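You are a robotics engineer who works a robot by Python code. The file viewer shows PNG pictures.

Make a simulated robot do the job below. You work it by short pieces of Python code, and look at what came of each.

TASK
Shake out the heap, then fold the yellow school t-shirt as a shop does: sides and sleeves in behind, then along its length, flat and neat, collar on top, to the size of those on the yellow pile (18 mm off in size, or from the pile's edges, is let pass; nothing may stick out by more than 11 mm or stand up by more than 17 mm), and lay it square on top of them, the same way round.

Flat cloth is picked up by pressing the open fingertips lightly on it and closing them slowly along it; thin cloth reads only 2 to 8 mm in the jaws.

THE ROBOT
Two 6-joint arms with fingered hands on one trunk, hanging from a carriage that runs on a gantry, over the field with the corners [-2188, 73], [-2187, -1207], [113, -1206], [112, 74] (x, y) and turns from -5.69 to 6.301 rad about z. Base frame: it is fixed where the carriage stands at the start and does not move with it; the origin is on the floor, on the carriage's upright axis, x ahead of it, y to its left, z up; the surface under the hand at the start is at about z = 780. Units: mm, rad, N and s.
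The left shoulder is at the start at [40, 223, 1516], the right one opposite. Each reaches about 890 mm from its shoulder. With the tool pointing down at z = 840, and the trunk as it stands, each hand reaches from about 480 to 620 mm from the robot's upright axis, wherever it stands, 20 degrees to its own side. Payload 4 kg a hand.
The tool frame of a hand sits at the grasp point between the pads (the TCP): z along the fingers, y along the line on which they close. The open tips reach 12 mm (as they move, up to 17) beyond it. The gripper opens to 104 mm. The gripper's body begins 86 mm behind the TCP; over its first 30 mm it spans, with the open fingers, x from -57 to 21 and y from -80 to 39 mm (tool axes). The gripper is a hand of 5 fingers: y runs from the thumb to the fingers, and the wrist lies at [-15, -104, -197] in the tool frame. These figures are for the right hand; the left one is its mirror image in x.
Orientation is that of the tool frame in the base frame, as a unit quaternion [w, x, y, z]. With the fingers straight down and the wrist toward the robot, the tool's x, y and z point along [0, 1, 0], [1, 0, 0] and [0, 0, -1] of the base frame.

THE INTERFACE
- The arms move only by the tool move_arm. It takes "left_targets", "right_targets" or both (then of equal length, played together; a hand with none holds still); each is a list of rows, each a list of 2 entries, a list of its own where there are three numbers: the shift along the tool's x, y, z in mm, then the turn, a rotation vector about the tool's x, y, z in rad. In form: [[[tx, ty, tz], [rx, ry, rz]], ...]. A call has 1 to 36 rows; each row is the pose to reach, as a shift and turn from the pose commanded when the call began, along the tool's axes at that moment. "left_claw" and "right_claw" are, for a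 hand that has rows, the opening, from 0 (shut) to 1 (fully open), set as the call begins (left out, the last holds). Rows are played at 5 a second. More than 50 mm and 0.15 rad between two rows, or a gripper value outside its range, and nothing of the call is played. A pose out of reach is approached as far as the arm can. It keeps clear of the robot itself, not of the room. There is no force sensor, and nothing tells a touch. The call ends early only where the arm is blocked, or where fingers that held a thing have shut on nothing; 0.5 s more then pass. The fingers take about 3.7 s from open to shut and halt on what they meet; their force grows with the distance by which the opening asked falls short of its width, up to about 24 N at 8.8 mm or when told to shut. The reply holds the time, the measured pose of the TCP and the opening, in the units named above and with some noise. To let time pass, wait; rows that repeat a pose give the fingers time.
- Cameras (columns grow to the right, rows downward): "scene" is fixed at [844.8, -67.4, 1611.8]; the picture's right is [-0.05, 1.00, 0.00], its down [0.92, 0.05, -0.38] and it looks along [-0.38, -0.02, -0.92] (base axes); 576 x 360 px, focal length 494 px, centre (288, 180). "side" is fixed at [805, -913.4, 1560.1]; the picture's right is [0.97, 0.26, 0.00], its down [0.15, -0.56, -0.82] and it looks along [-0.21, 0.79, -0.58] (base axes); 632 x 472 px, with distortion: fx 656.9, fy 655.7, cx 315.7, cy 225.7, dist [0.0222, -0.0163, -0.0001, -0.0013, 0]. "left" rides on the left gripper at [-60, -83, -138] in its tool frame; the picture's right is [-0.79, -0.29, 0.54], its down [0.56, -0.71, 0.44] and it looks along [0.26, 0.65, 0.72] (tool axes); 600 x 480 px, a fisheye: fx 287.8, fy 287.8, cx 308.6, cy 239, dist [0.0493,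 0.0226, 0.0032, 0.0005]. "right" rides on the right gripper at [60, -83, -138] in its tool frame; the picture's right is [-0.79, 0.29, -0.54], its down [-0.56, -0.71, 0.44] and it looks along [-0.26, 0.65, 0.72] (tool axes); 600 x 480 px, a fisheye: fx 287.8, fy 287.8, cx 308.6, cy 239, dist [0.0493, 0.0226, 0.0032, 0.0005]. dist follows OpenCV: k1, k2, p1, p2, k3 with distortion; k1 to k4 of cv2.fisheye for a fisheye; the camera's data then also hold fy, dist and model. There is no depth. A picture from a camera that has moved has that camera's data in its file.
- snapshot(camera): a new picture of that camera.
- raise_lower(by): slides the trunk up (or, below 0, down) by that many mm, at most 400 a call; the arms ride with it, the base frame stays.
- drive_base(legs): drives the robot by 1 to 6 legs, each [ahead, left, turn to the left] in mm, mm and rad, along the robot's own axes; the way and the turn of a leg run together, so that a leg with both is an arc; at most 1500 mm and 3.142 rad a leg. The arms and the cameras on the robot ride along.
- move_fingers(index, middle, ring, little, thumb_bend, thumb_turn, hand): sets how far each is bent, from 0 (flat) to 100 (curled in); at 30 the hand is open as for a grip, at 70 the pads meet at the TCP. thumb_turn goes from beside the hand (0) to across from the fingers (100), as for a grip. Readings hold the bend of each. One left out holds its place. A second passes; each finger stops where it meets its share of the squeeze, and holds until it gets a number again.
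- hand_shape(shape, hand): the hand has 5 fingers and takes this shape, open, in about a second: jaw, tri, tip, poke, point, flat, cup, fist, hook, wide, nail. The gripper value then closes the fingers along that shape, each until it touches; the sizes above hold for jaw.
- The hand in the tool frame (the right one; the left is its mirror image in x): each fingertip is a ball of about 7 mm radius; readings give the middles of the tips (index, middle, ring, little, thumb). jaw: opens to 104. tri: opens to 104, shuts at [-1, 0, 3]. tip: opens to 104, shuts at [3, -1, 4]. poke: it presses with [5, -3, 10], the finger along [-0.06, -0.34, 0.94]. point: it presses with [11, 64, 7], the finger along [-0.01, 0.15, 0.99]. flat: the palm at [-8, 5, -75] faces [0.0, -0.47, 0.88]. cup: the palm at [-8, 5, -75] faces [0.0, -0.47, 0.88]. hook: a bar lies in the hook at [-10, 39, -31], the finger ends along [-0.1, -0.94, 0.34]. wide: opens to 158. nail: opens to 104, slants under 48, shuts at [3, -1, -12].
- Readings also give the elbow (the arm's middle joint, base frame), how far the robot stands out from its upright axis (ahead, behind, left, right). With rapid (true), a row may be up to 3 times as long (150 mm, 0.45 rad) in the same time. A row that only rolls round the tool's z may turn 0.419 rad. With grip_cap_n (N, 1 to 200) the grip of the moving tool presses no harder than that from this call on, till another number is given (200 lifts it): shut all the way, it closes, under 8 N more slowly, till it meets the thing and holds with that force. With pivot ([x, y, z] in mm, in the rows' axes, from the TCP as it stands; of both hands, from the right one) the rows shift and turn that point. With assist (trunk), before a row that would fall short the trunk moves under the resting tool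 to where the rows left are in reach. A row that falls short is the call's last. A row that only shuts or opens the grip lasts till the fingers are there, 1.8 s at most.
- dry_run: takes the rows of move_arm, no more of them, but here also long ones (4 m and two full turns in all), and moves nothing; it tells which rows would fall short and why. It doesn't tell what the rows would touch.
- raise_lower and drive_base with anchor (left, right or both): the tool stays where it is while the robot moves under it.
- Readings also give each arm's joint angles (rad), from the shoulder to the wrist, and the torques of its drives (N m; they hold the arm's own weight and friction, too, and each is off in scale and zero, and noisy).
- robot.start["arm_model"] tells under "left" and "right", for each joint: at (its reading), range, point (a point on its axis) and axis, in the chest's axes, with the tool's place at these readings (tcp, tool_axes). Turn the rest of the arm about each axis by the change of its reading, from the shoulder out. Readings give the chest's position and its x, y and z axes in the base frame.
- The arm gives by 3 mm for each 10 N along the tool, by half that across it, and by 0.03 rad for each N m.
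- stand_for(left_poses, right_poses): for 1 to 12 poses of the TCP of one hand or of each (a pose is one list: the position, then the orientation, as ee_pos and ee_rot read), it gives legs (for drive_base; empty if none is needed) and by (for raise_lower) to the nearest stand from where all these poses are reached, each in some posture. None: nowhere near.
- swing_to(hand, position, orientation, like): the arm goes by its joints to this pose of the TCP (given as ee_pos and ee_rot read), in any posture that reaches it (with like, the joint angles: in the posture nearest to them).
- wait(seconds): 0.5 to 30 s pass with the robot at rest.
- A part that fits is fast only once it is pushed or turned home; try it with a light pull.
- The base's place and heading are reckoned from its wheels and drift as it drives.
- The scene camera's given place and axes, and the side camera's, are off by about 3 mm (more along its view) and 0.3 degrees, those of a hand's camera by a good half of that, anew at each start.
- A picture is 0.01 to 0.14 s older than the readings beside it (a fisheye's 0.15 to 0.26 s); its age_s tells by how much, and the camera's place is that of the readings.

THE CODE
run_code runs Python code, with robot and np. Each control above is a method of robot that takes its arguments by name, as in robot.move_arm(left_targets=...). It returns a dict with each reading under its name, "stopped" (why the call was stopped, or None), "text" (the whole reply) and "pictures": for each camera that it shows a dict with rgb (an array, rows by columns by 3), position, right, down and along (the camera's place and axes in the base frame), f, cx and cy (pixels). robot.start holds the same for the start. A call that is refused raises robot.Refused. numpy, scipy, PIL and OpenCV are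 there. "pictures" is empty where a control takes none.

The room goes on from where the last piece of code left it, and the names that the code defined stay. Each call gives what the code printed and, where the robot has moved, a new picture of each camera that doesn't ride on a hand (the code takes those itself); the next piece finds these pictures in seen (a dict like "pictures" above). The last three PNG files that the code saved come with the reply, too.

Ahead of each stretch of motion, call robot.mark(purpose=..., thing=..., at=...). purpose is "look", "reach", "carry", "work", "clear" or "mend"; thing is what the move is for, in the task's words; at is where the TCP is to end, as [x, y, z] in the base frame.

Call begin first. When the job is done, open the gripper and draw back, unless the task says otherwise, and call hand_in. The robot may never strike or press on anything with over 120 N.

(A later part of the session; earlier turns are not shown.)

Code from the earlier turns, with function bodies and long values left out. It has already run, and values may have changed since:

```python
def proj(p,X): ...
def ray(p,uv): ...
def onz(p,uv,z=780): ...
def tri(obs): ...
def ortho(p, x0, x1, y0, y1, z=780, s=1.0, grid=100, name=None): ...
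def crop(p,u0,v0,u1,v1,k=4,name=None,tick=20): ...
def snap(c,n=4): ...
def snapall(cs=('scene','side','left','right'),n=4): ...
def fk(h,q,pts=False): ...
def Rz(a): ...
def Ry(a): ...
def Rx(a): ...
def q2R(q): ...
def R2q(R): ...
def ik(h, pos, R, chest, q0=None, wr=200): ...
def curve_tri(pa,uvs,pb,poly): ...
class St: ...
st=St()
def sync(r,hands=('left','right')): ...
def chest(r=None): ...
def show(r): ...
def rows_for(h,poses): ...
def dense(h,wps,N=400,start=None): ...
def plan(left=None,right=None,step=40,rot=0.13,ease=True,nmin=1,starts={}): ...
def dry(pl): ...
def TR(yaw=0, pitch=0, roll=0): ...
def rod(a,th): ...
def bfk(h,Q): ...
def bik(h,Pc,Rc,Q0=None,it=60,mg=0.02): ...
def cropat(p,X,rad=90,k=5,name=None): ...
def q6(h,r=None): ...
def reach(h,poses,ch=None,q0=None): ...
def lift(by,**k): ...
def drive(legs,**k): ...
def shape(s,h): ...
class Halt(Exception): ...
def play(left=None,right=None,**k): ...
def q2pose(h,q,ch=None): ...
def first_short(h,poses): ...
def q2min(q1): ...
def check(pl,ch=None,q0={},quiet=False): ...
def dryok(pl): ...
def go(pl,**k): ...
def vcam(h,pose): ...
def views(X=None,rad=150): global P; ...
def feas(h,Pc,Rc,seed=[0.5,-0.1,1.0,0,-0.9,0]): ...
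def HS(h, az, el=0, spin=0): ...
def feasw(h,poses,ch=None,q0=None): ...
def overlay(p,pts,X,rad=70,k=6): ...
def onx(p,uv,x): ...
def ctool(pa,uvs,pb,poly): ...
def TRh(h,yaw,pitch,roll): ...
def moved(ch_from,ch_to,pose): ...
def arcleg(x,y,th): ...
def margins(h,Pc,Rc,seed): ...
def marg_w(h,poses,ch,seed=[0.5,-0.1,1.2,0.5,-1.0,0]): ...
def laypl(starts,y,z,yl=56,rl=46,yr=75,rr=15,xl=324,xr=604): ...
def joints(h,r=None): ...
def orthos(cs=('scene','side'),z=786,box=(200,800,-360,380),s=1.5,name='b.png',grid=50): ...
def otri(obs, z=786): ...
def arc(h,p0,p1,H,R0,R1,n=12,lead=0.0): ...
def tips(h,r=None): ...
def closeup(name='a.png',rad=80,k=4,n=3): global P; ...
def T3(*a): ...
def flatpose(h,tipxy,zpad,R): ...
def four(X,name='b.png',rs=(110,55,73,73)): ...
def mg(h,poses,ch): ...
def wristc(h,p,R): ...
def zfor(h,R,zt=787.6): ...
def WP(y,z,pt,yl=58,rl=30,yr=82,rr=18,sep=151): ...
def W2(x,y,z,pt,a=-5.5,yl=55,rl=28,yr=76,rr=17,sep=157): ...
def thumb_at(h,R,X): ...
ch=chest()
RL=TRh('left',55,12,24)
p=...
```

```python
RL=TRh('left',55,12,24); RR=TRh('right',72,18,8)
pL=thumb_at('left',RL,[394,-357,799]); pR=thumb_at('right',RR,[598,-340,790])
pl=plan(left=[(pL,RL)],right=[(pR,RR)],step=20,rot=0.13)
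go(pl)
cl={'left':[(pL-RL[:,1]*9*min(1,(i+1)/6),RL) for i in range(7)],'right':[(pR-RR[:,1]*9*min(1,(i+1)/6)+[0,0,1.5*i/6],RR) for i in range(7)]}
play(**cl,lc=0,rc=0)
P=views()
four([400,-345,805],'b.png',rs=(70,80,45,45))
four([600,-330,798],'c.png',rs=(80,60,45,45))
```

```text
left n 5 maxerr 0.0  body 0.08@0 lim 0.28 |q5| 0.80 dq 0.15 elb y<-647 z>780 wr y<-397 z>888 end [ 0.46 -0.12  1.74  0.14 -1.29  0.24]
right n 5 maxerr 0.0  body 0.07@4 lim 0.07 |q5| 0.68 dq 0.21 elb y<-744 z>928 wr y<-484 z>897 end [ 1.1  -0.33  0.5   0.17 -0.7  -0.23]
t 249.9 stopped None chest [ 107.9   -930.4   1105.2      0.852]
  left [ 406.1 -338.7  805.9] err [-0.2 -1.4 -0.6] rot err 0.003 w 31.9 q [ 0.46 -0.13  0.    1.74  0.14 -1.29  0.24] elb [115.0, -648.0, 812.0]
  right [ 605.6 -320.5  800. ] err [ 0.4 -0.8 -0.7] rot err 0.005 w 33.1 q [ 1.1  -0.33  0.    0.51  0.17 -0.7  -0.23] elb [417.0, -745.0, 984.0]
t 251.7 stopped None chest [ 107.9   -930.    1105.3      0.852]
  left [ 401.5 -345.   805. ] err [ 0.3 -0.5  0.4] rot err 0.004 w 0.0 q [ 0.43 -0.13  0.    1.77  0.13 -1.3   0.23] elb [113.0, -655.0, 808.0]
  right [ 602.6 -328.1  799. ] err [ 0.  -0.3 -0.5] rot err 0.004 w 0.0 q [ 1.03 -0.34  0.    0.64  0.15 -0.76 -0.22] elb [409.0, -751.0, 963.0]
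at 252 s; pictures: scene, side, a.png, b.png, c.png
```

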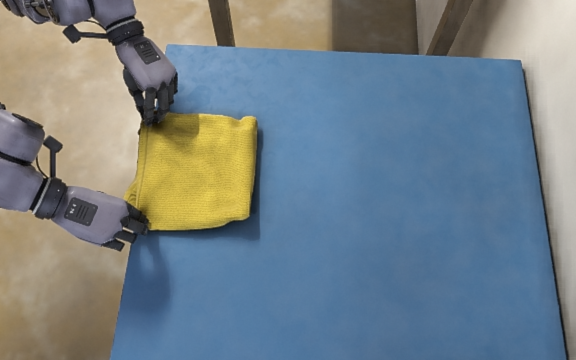

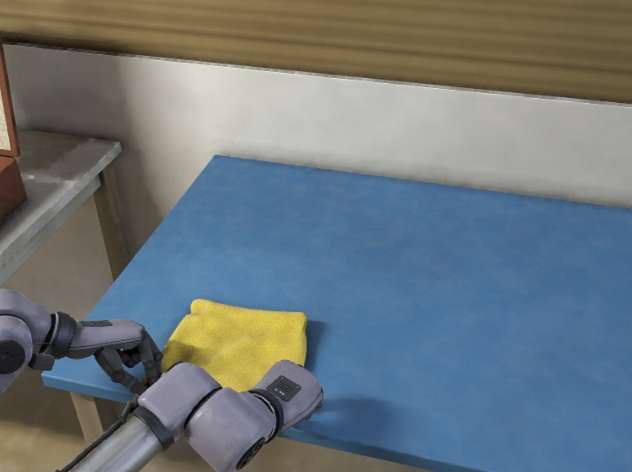

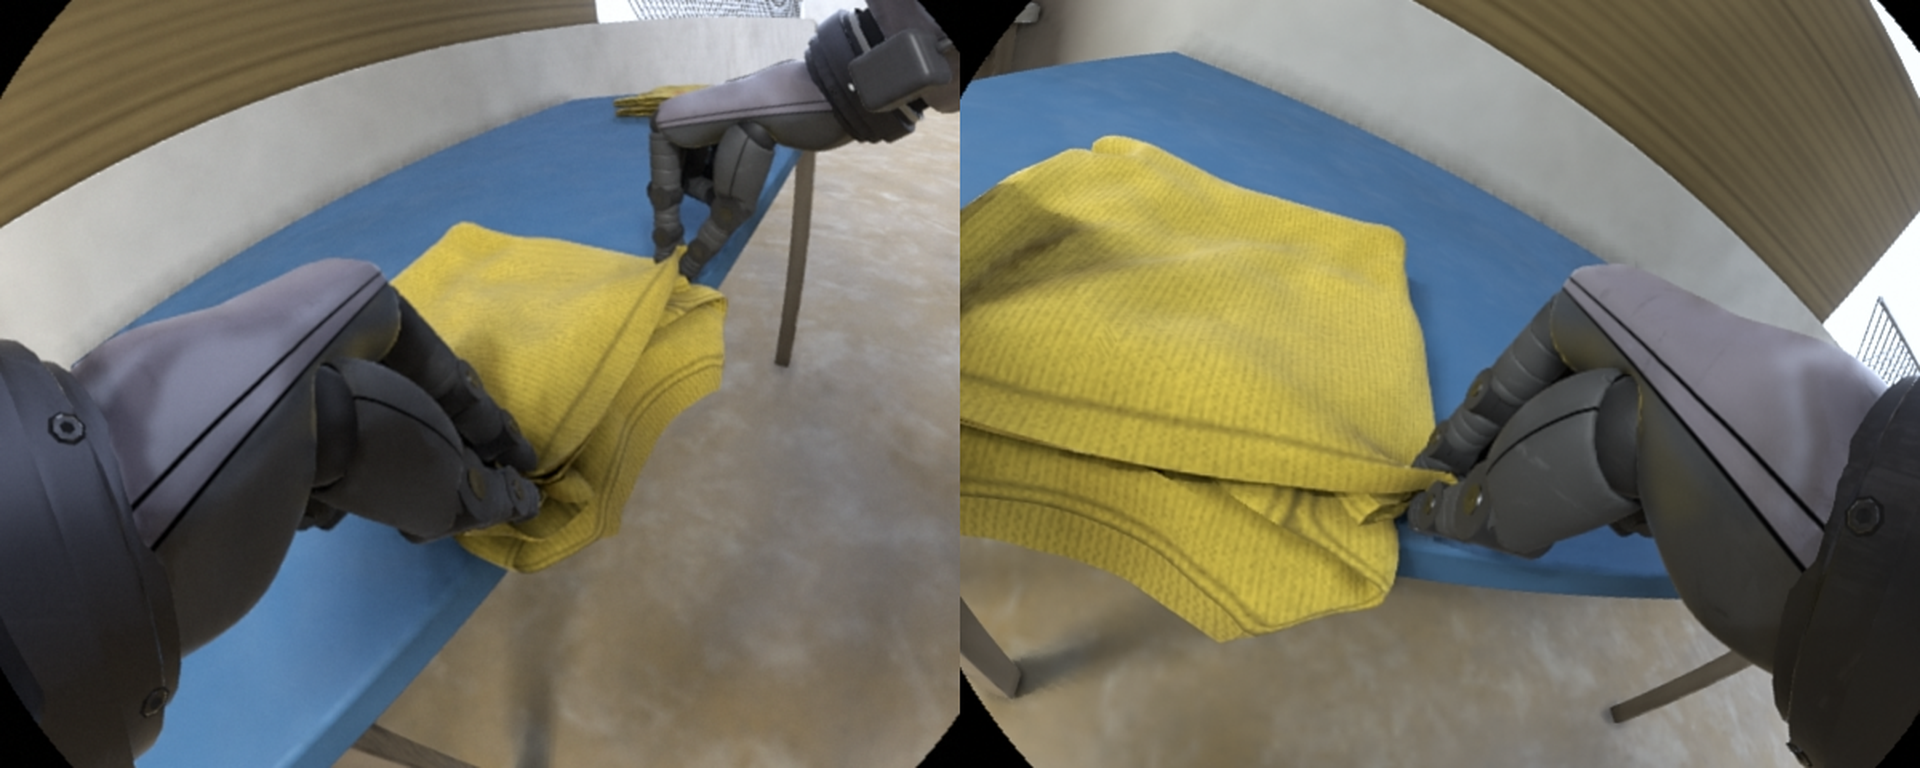

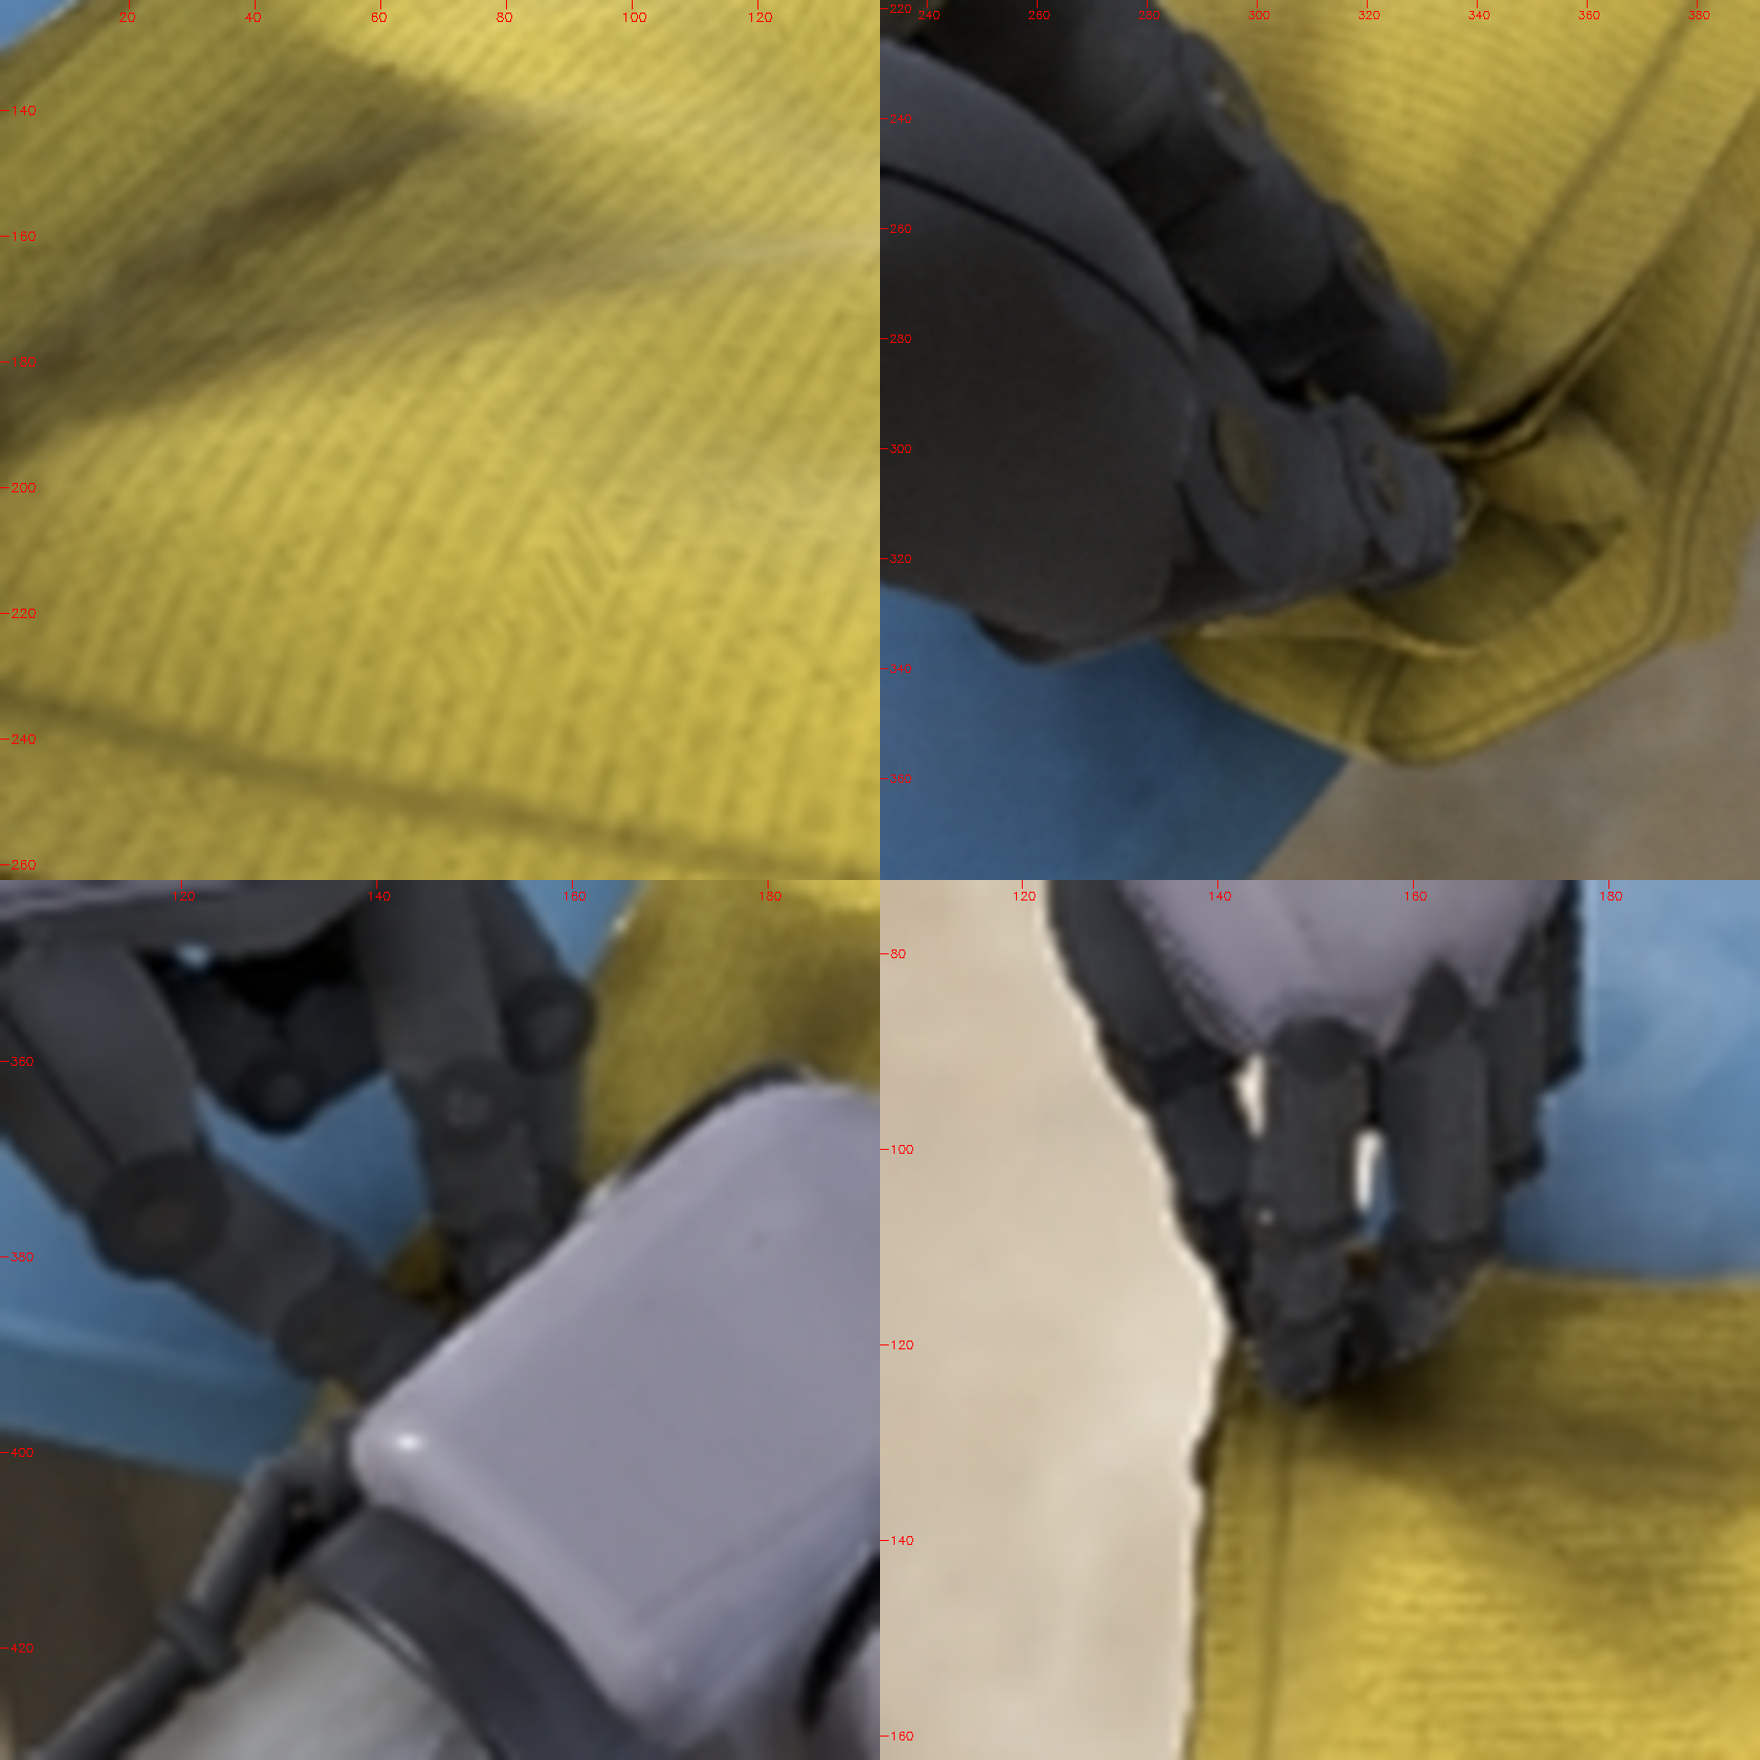

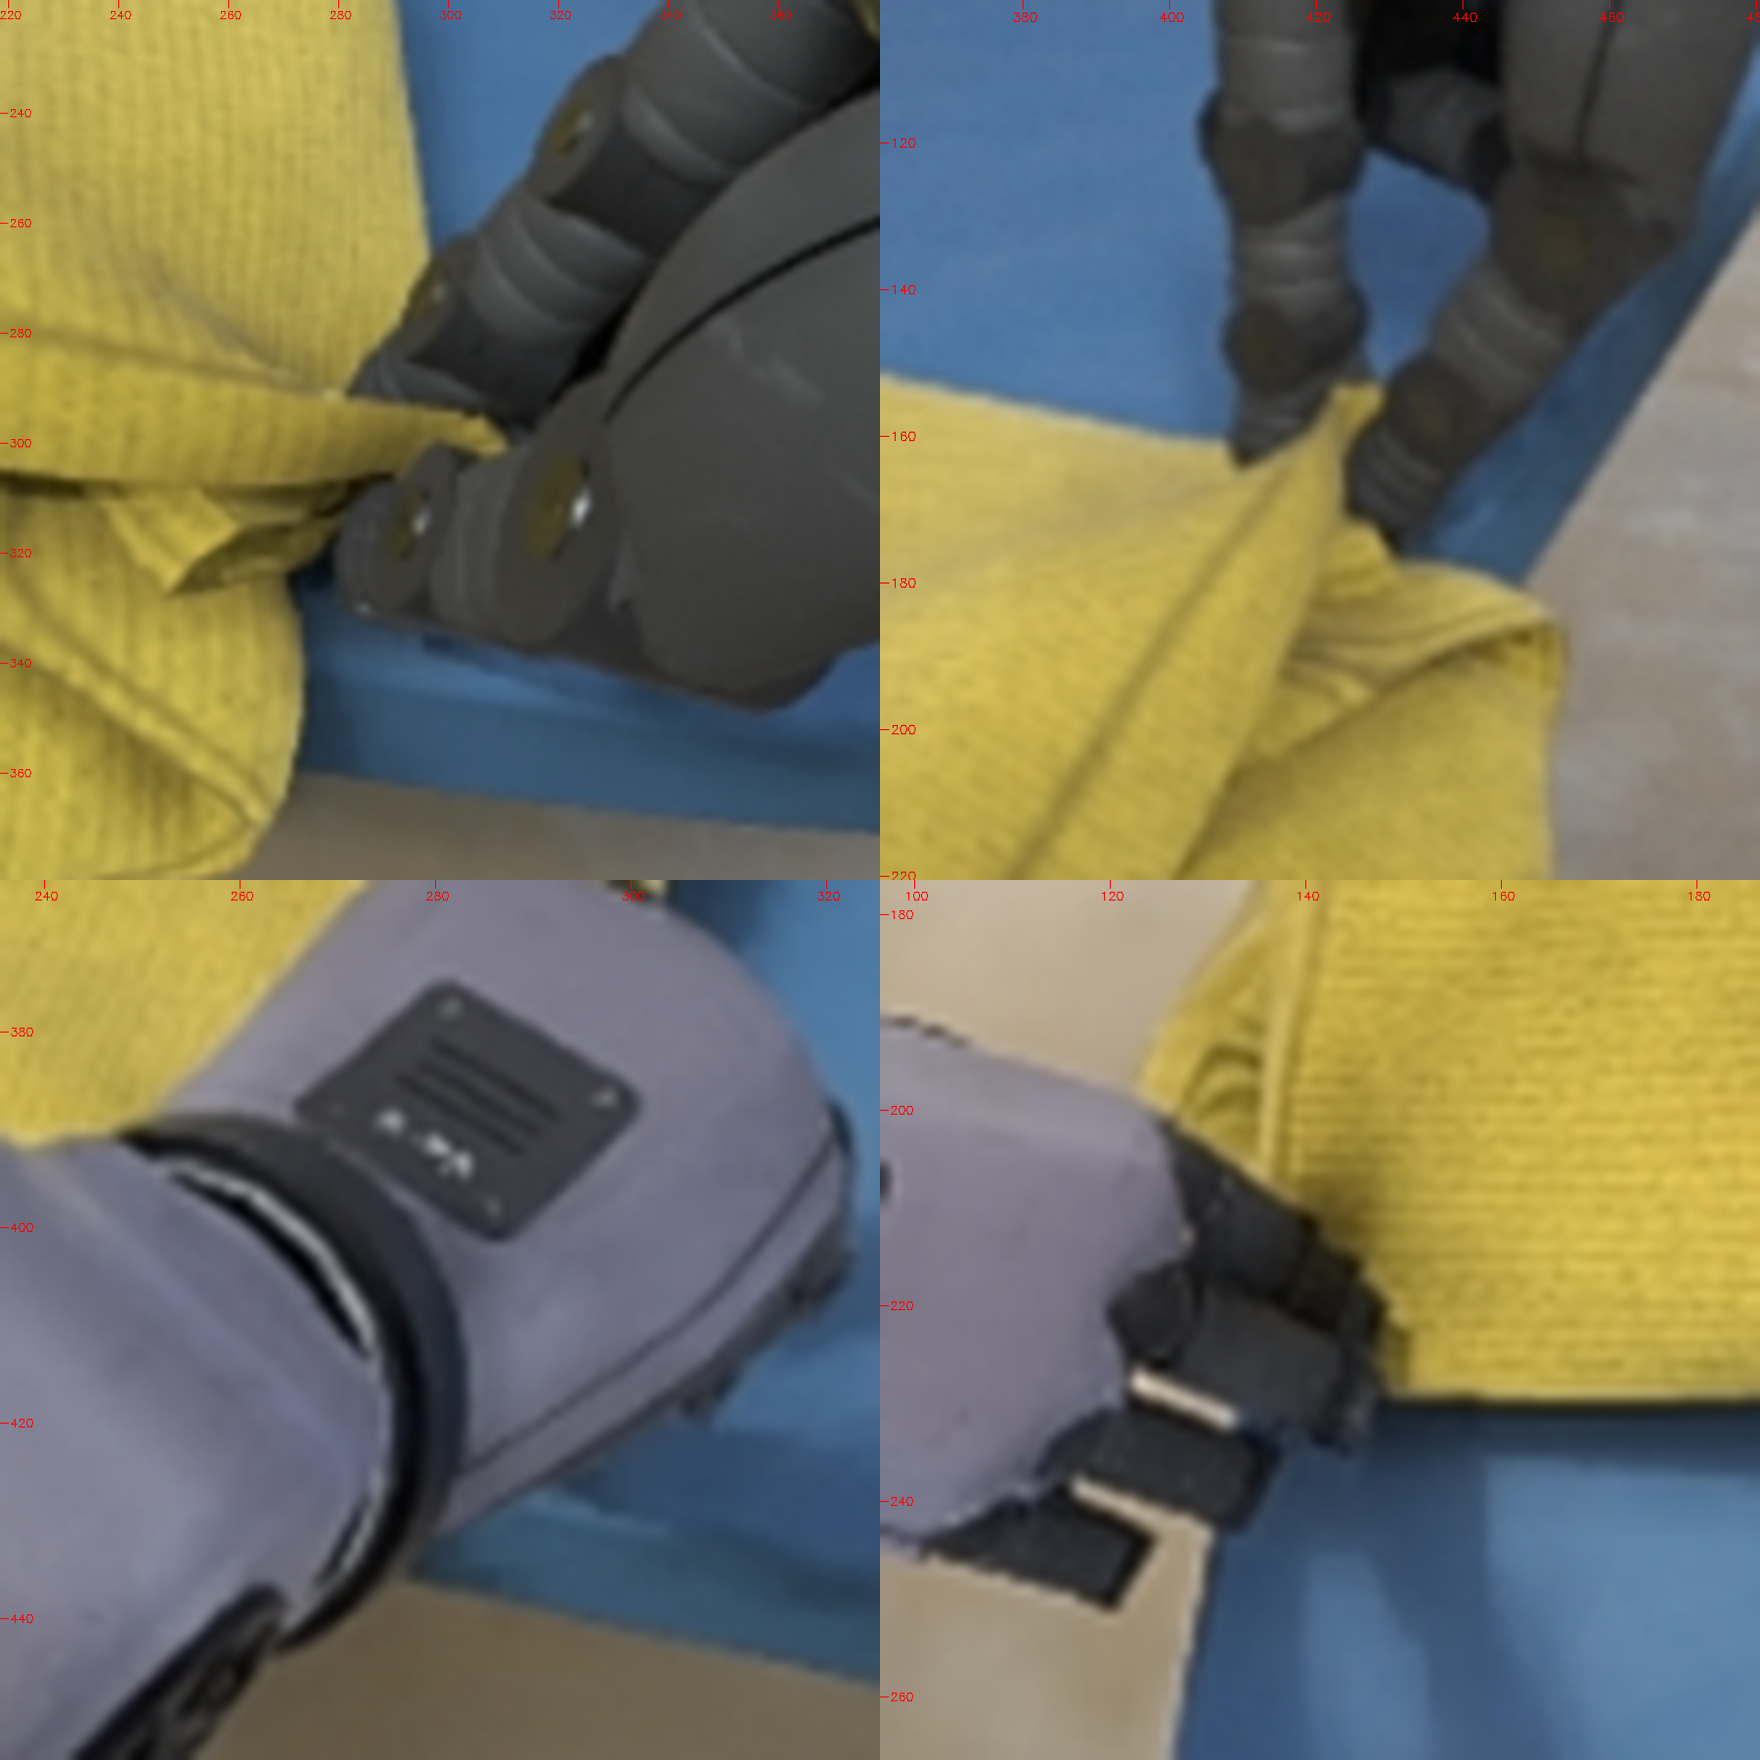

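```python
robot.mark(purpose='work',thing='open the hem half of the yellow t-shirt',at=[500,45,800])
pl=plan(left=[((402,-338,860),TRh('left',55,16,27)),((402,-322,925),TRh('left',55,18,30))],right=[((602,-326,858),TRh('right',75,19,12)),((601,-320,925),TRh('right',78,20,16))],step=30)
go(pl)
P=views()
orthos(z=790,box=(300,700,-450,150),s=2.0,name='b.png',grid=50)
```

```text
left n 6 maxerr 0.0  body 0.11@0 lim 0.28 |q5| 1.31 dq 0.04 elb y<-595 z>810 wr y<-381 z>962 end [ 0.6  -0.03  1.87  0.29 -1.43  0.34]
right n 6 maxerr 0.0  body 0.07@0 lim 0.07 |q5| 0.81 dq 0.07 elb y<-743 z>965 wr y<-492 z>962 end [ 1.22 -0.28  0.69  0.44 -1.03 -0.3 ]
t 253.5 stopped None chest [ 107.7   -930.5   1105.2      0.852]
  left [ 401.6 -322.9  925. ] err [-0.4 -0.9  0. ] rot err 0.005 w 0.0 q [ 0.6  -0.03  0.    1.87  0.29 -1.43  0.33] elb [119.0, -596.0, 838.0]
  right [ 601.1 -321.3  924.6] err [ 0.1 -1.3 -0.4] rot err 0.005 w 0.0 q [ 1.21 -0.28  0.    0.69  0.44 -1.03 -0.29] elb [442.0, -744.0, 1018.0]
at 254 s; pictures: scene, side, a.png, b.png
```

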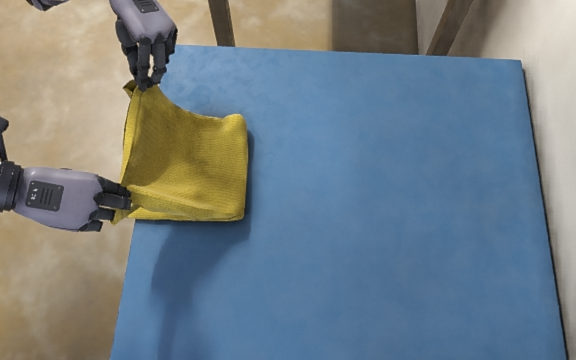

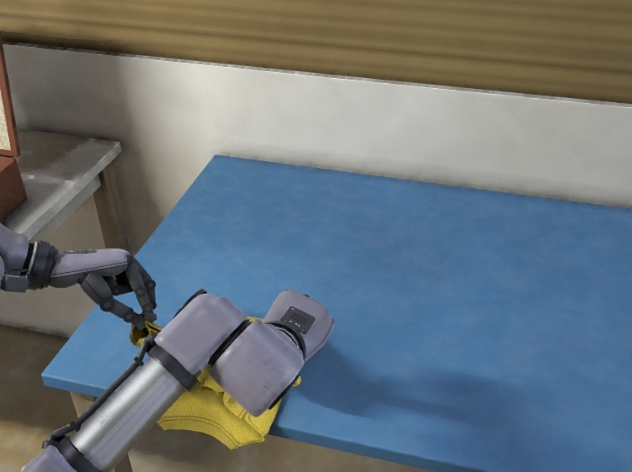

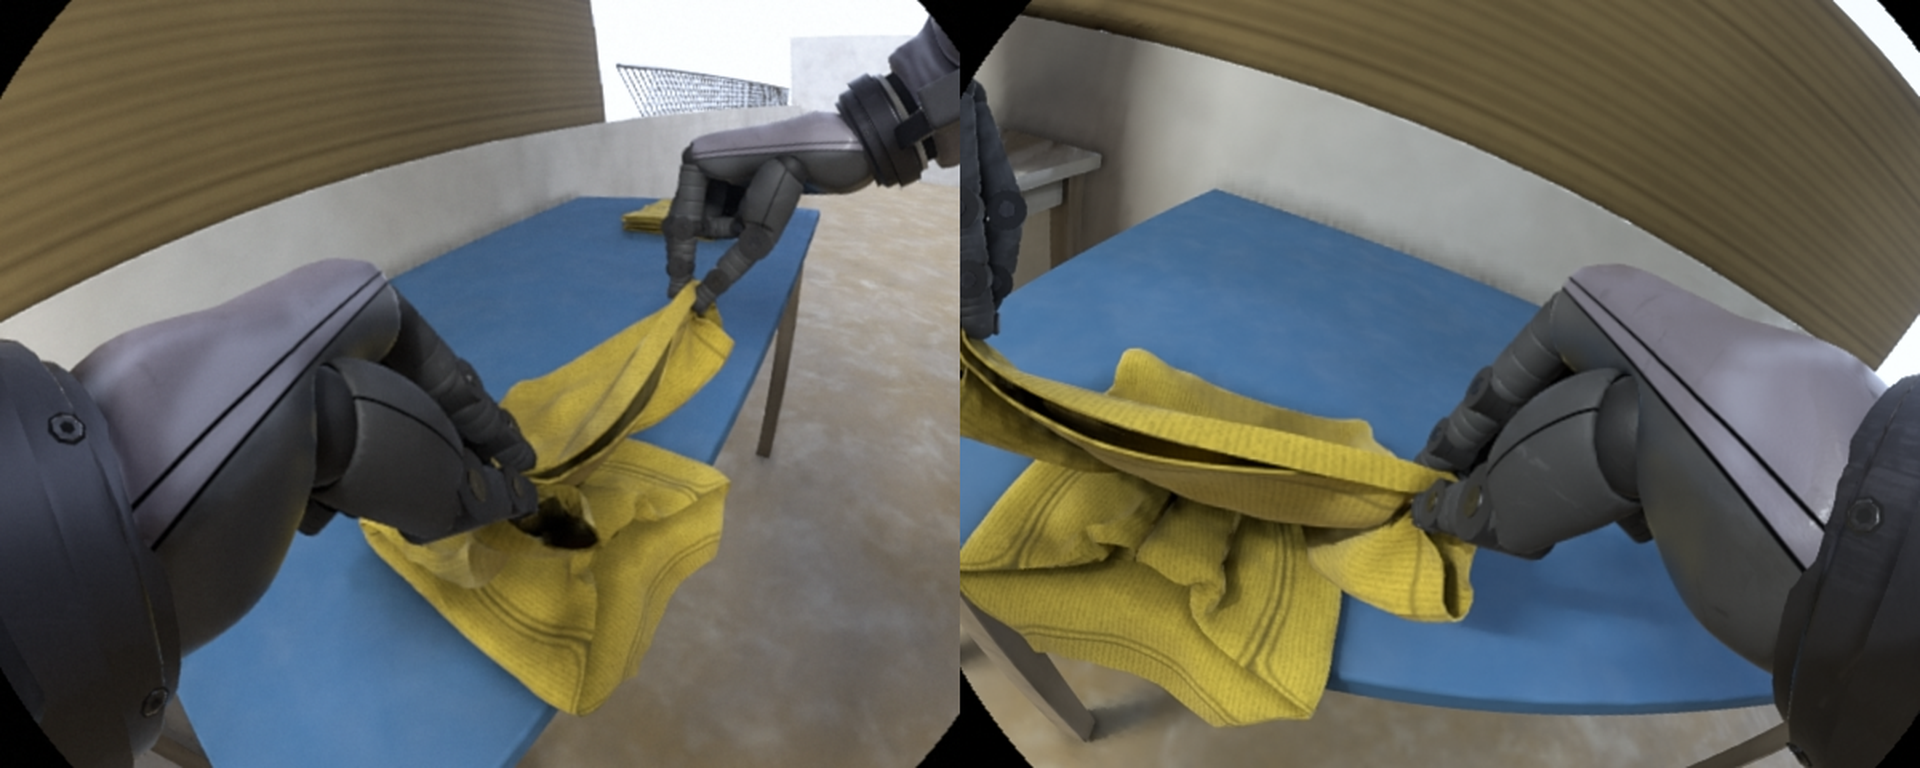

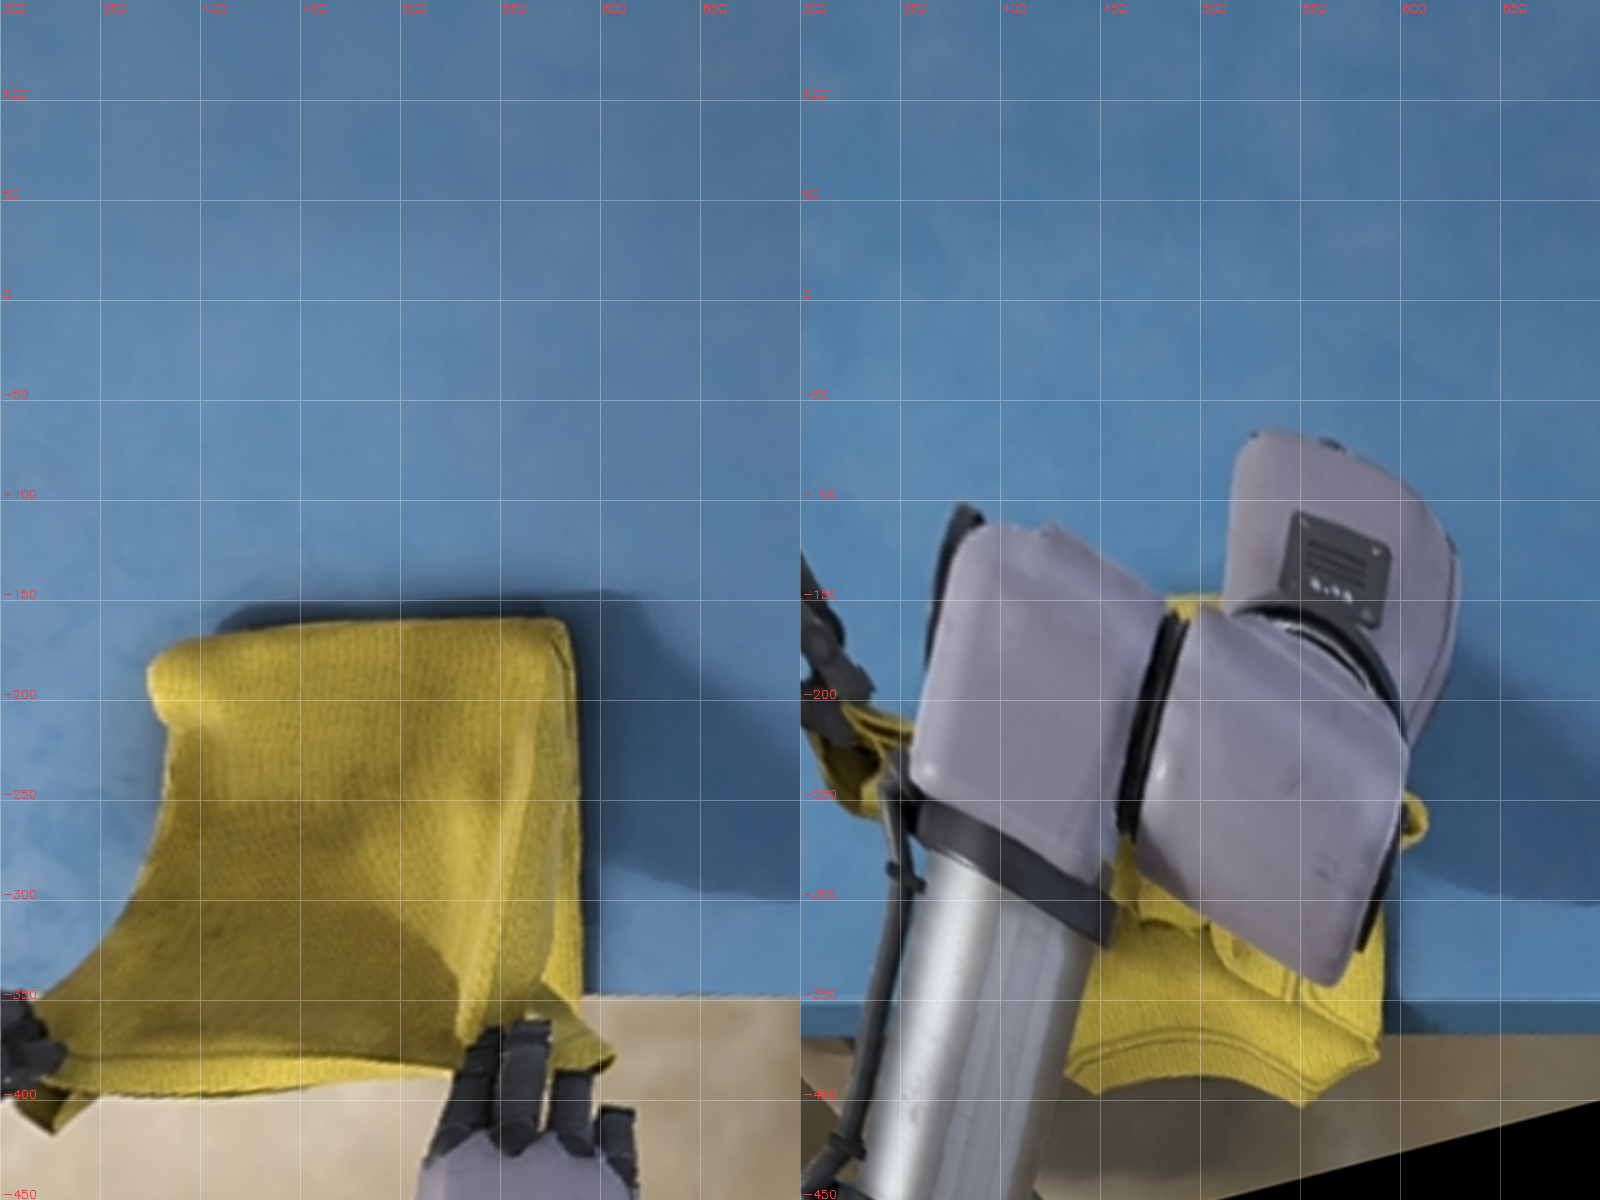

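```python
drive([arcleg(108,-632,0.853)])
P=views()
orthos(z=790,box=(300,700,-450,150),s=2.0,name='b.png',grid=50)
```

```text
t 257.7 stopped None chest [ 108.7   -632.9   1105.3      0.853]
  left [403.3 -25.4 925.2] err [0. 0. 0.] rot err 0.000 w 0.0 q [ 0.6  -0.04  0.    1.87  0.29 -1.43  0.33] elb [121.0, -299.0, 839.0]
  right [602.1 -23.5 924.9] err [0. 0. 0.] rot err 0.000 w 0.0 q [ 1.21 -0.28  0.    0.69  0.44 -1.03 -0.29] elb [443.0, -447.0, 1018.0]
at 258 s; pictures: scene, side, a.png, b.png
```

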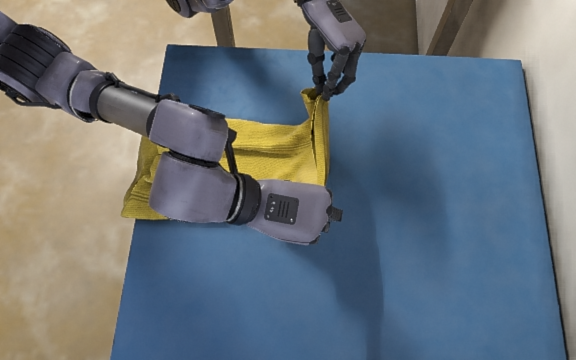

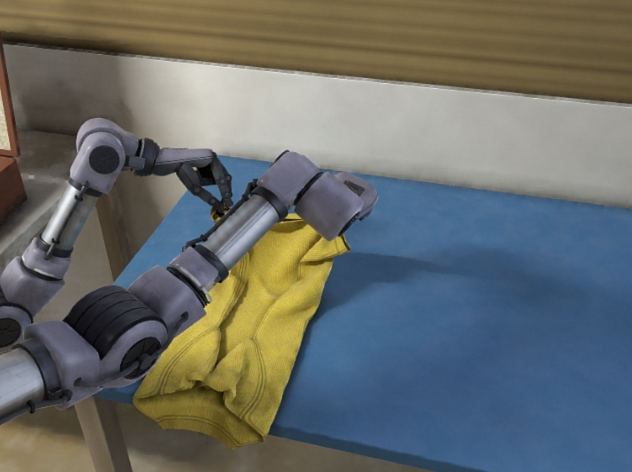

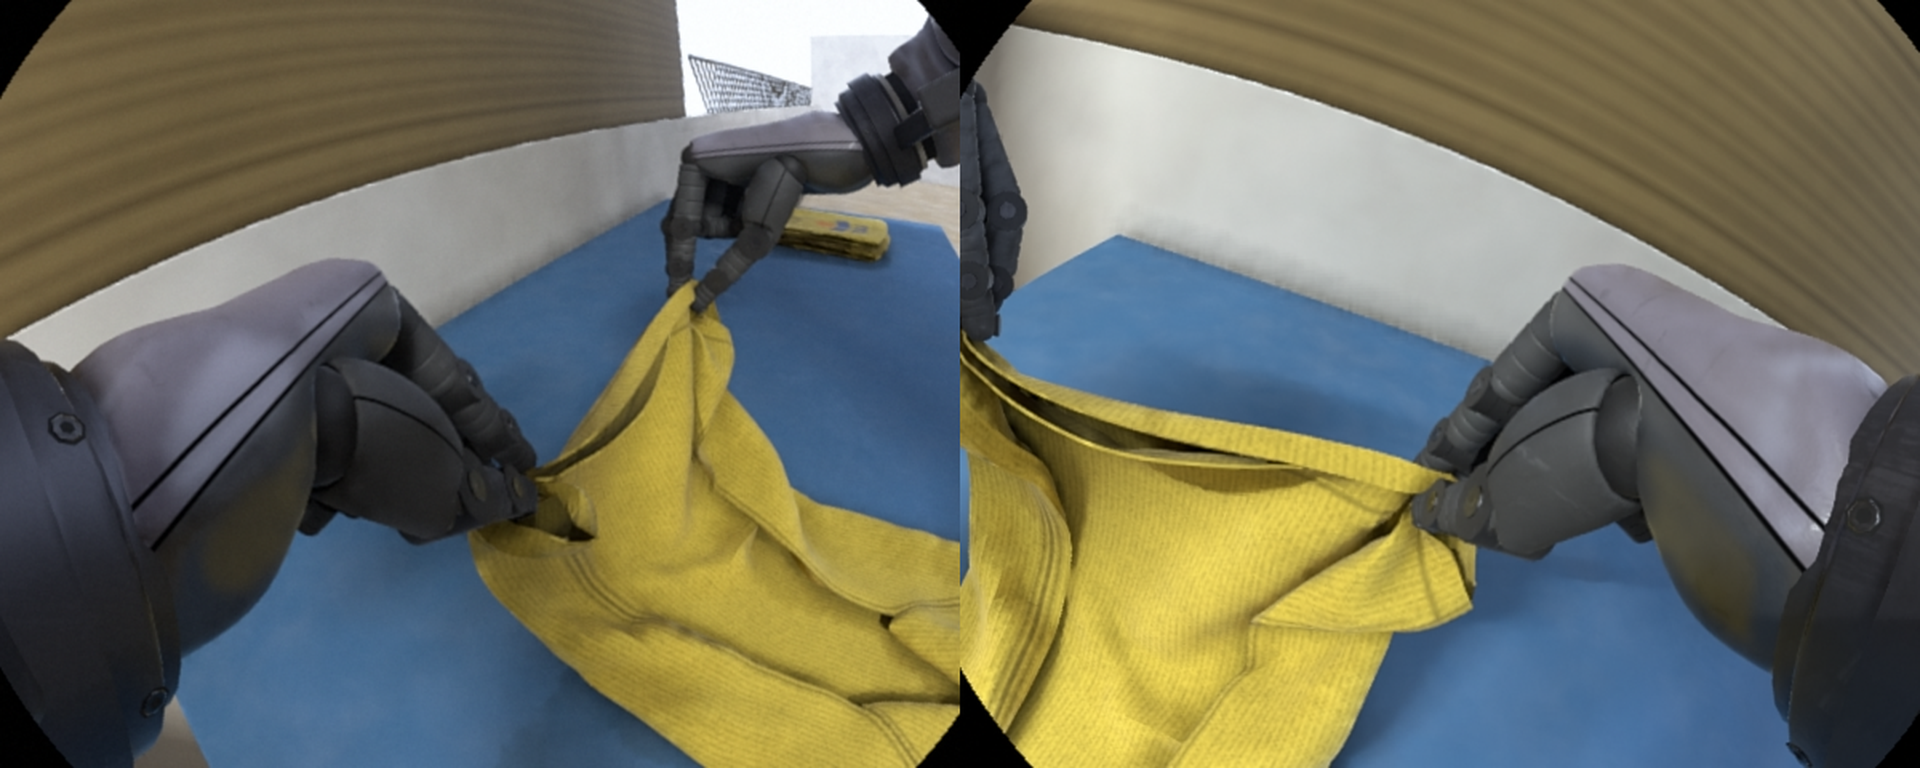

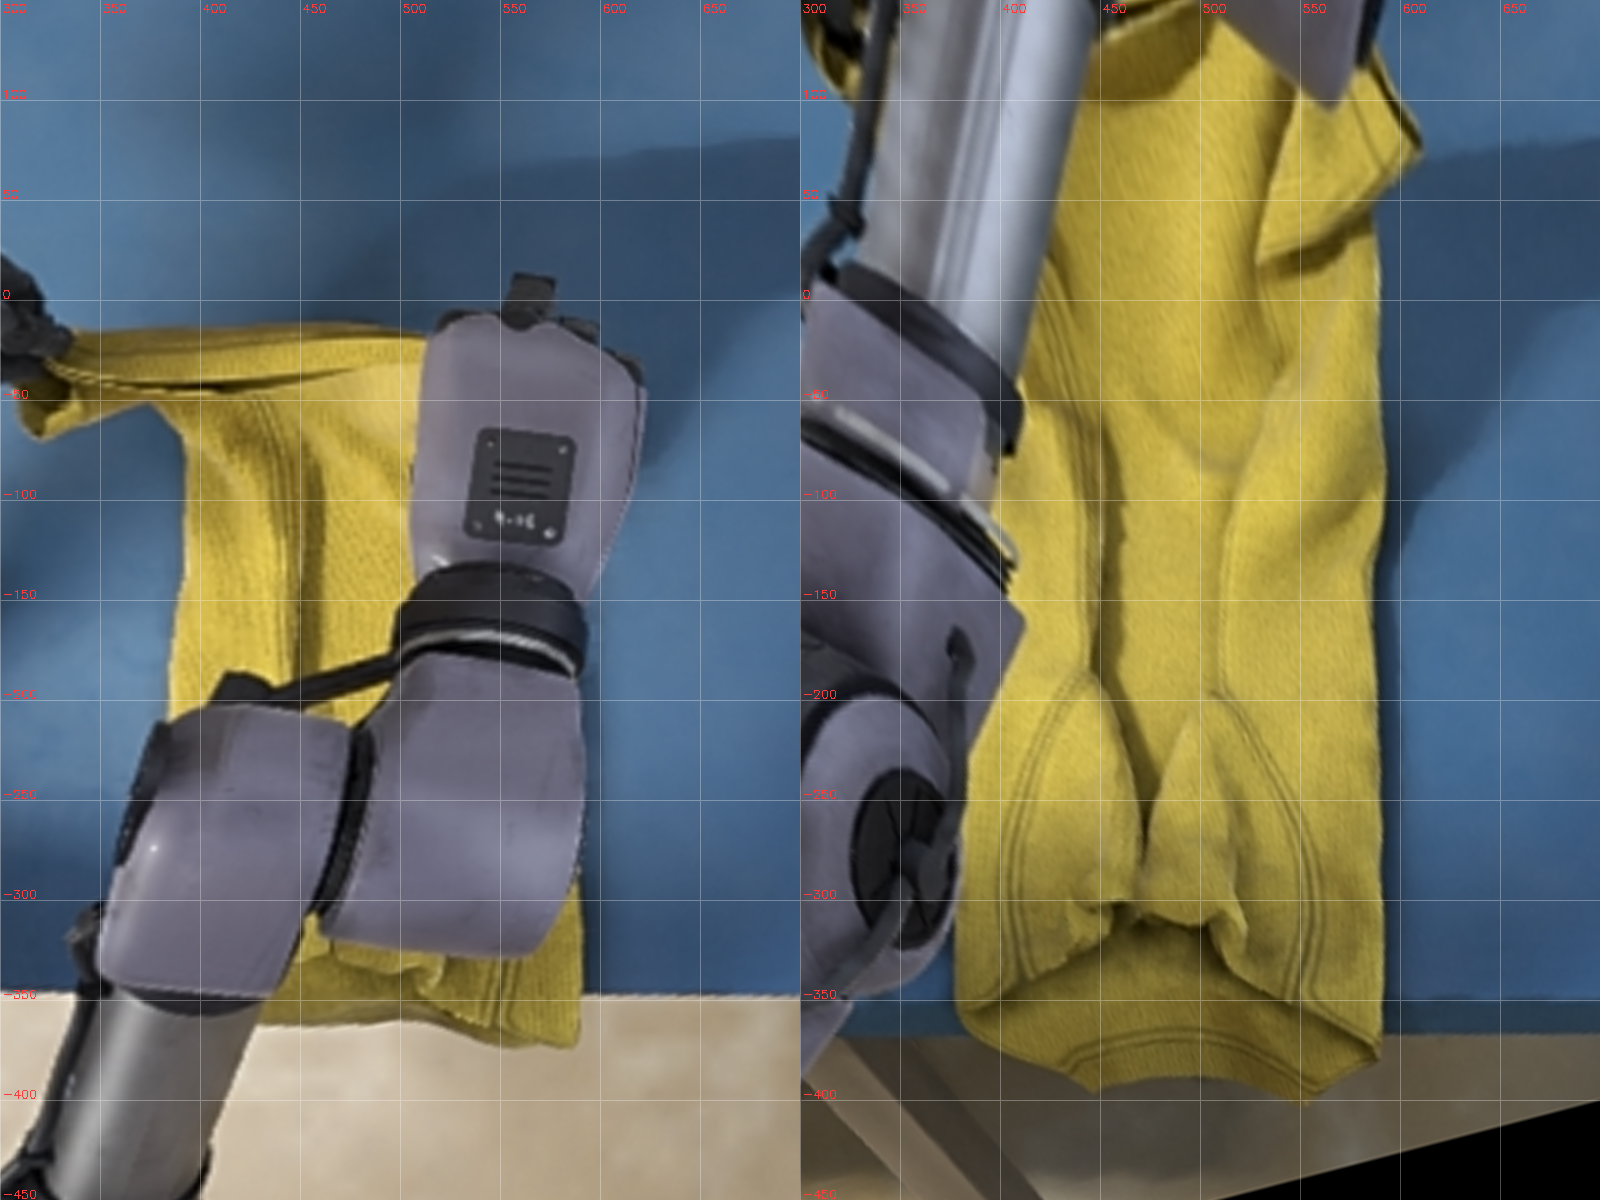

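```python
c=(108.5,-565,1105.3,0.853)
print(mg('left',[st.cmd['left']],c),mg('right',[st.cmd['right']],c))
for yw,pt,rl in [(72,12,8),(72,8,5),(76,8,3),(70,5,5),(74,10,8)]:
    print(yw,pt,rl,mg('right',[((603,30,800),TRh('right',yw,pt,rl)),((603,36,798),TRh('right',yw,pt,rl))],c))
r=drive([arcleg(108.5,-565,0.853)],anchor='both')
```

```text
[0.057] [0.449]
72 12 8 [0.182 0.054]
72 8 5 [-0.067 -1.   ]
76 8 3 [-0.188 -1.   ]
70 5 5 [-1. -1.]
74 10 8 [ 0.022 -1.   ]
t 259.9 stopped None chest [ 108.5   -566.    1105.2      0.853]
  left [403.4 -26.6 924.4] err [0. 0. 0.] rot err 0.000 w 0.0 q [ 0.51 -0.24  0.    2.05  0.11 -1.53  0.26] elb [152.0, -301.0, 828.0]
  right [602.7 -25.1 924.3] err [0. 0. 0.] rot err 0.000 w 0.0 q [ 0.96 -0.25  0.    1.21  0.4  -1.31 -0.24] elb [430.0, -407.0, 940.0]
at 260 s; pictures: scene, side
```

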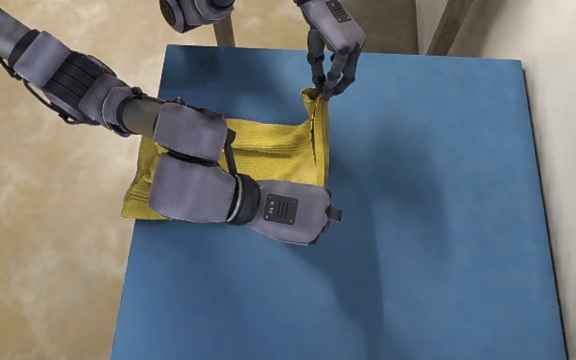

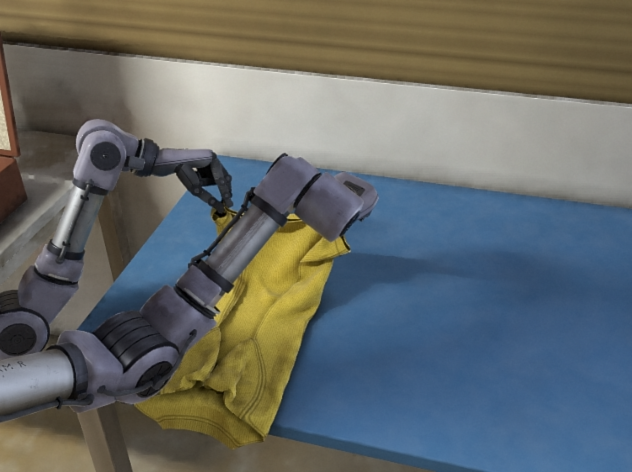

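```python
def elbows(pl,ch=None):
    ch=ch or chest()
    for h,poses in pl.items():
        q=q6(h);E=[]
        for p in poses:
            Q,e,ps=bik(h,(Rz(ch[3]).T@(p[0]-np.array(ch[:3])))[None],(Rz(ch[3]).T@p[1])[None],q,it=24); q=Q[0]
            E.append((ps[0]@Rz(ch[3]).T+np.array(ch[:3]))[2])
        print(h,'elbow',np.array(E).round().astype(int).tolist())
pl=plan(left=[((403,12,865),TRh('left',56,8,27)),((402,48,806),TRh('left',57,-4,25))],right=[((602.5,8,865),TRh('right',75,17,12)),((603,35,808),TRh('right',72,14,9))],step=25)
check(pl); elbows(pl); print(dryok(pl))
```

```text
left n 7 maxerr 0.0  body 0.04@0 lim 0.18 |q5| 1.52 dq 0.10 elb y<-226 z>827 wr y<24 z>985 end [ 0.64 -0.05  1.53  0.21 -1.52  0.38]
right n 7 maxerr 0.0  body 0.07@6 lim 0.07 |q5| 0.81 dq 0.15 elb y<-380 z>941 wr y<-120 z>970 end [ 1.11 -0.33  0.54  0.16 -0.81 -0.19]
left elbow [[149, -295, 827], [142, -283, 827], [137, -272, 828], [133, -259, 831], [130, -246, 837], [130, -233, 844], [130, -226, 848]]
right elbow [[427, -406, 941], [422, -402, 944], [418, -398, 948], [416, -394, 954], [416, -389, 963], [417, -383, 977], [419, -380, 987]]
True
at 260 s; pictures: scene, side
```

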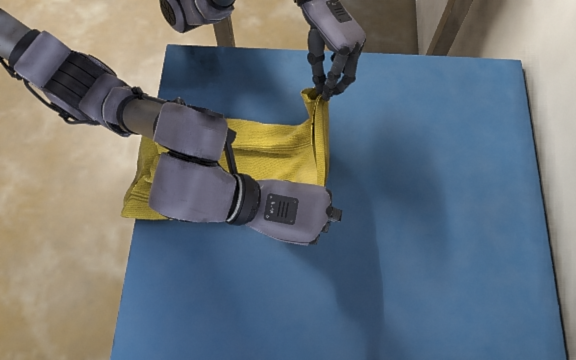

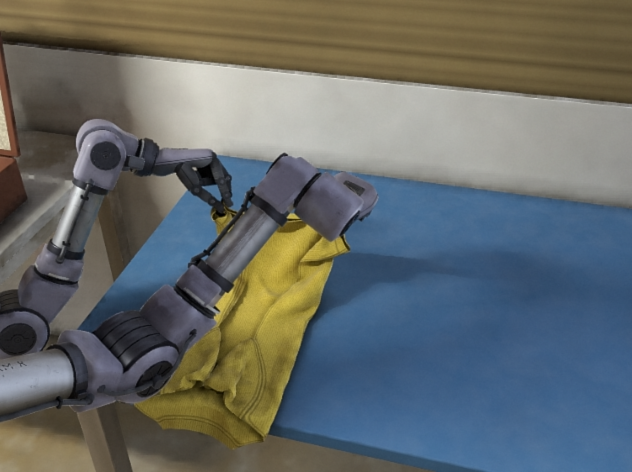

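```python
go(pl)
P=views()
orthos(z=790,box=(300,700,-450,150),s=2.0,name='b.png',grid=50)
```

```text
left n 7 maxerr 0.0  body 0.04@0 lim 0.18 |q5| 1.52 dq 0.10 elb y<-226 z>827 wr y<24 z>985 end [ 0.64 -0.05  1.53  0.21 -1.52  0.38]
right n 7 maxerr 0.0  body 0.07@6 lim 0.07 |q5| 0.81 dq 0.15 elb y<-380 z>941 wr y<-120 z>970 end [ 1.11 -0.33  0.54  0.16 -0.81 -0.19]
t 262.0 stopped None chest [ 108.3   -565.6   1105.3      0.853]
  left [401.3  48.8 806. ] err [-0.7  0.8  0. ] rot err 0.007 w 0.0 q [ 0.64 -0.04  0.    1.54  0.22 -1.52  0.38] elb [129.0, -225.0, 848.0]
  right [602.6  35.4 807.9] err [-0.4  0.4 -0.1] rot err 0.005 w 0.0 q [ 1.11 -0.33  0.    0.54  0.16 -0.81 -0.19] elb [419.0, -379.0, 987.0]
at 262 s; pictures: scene, side, a.png, b.png
```

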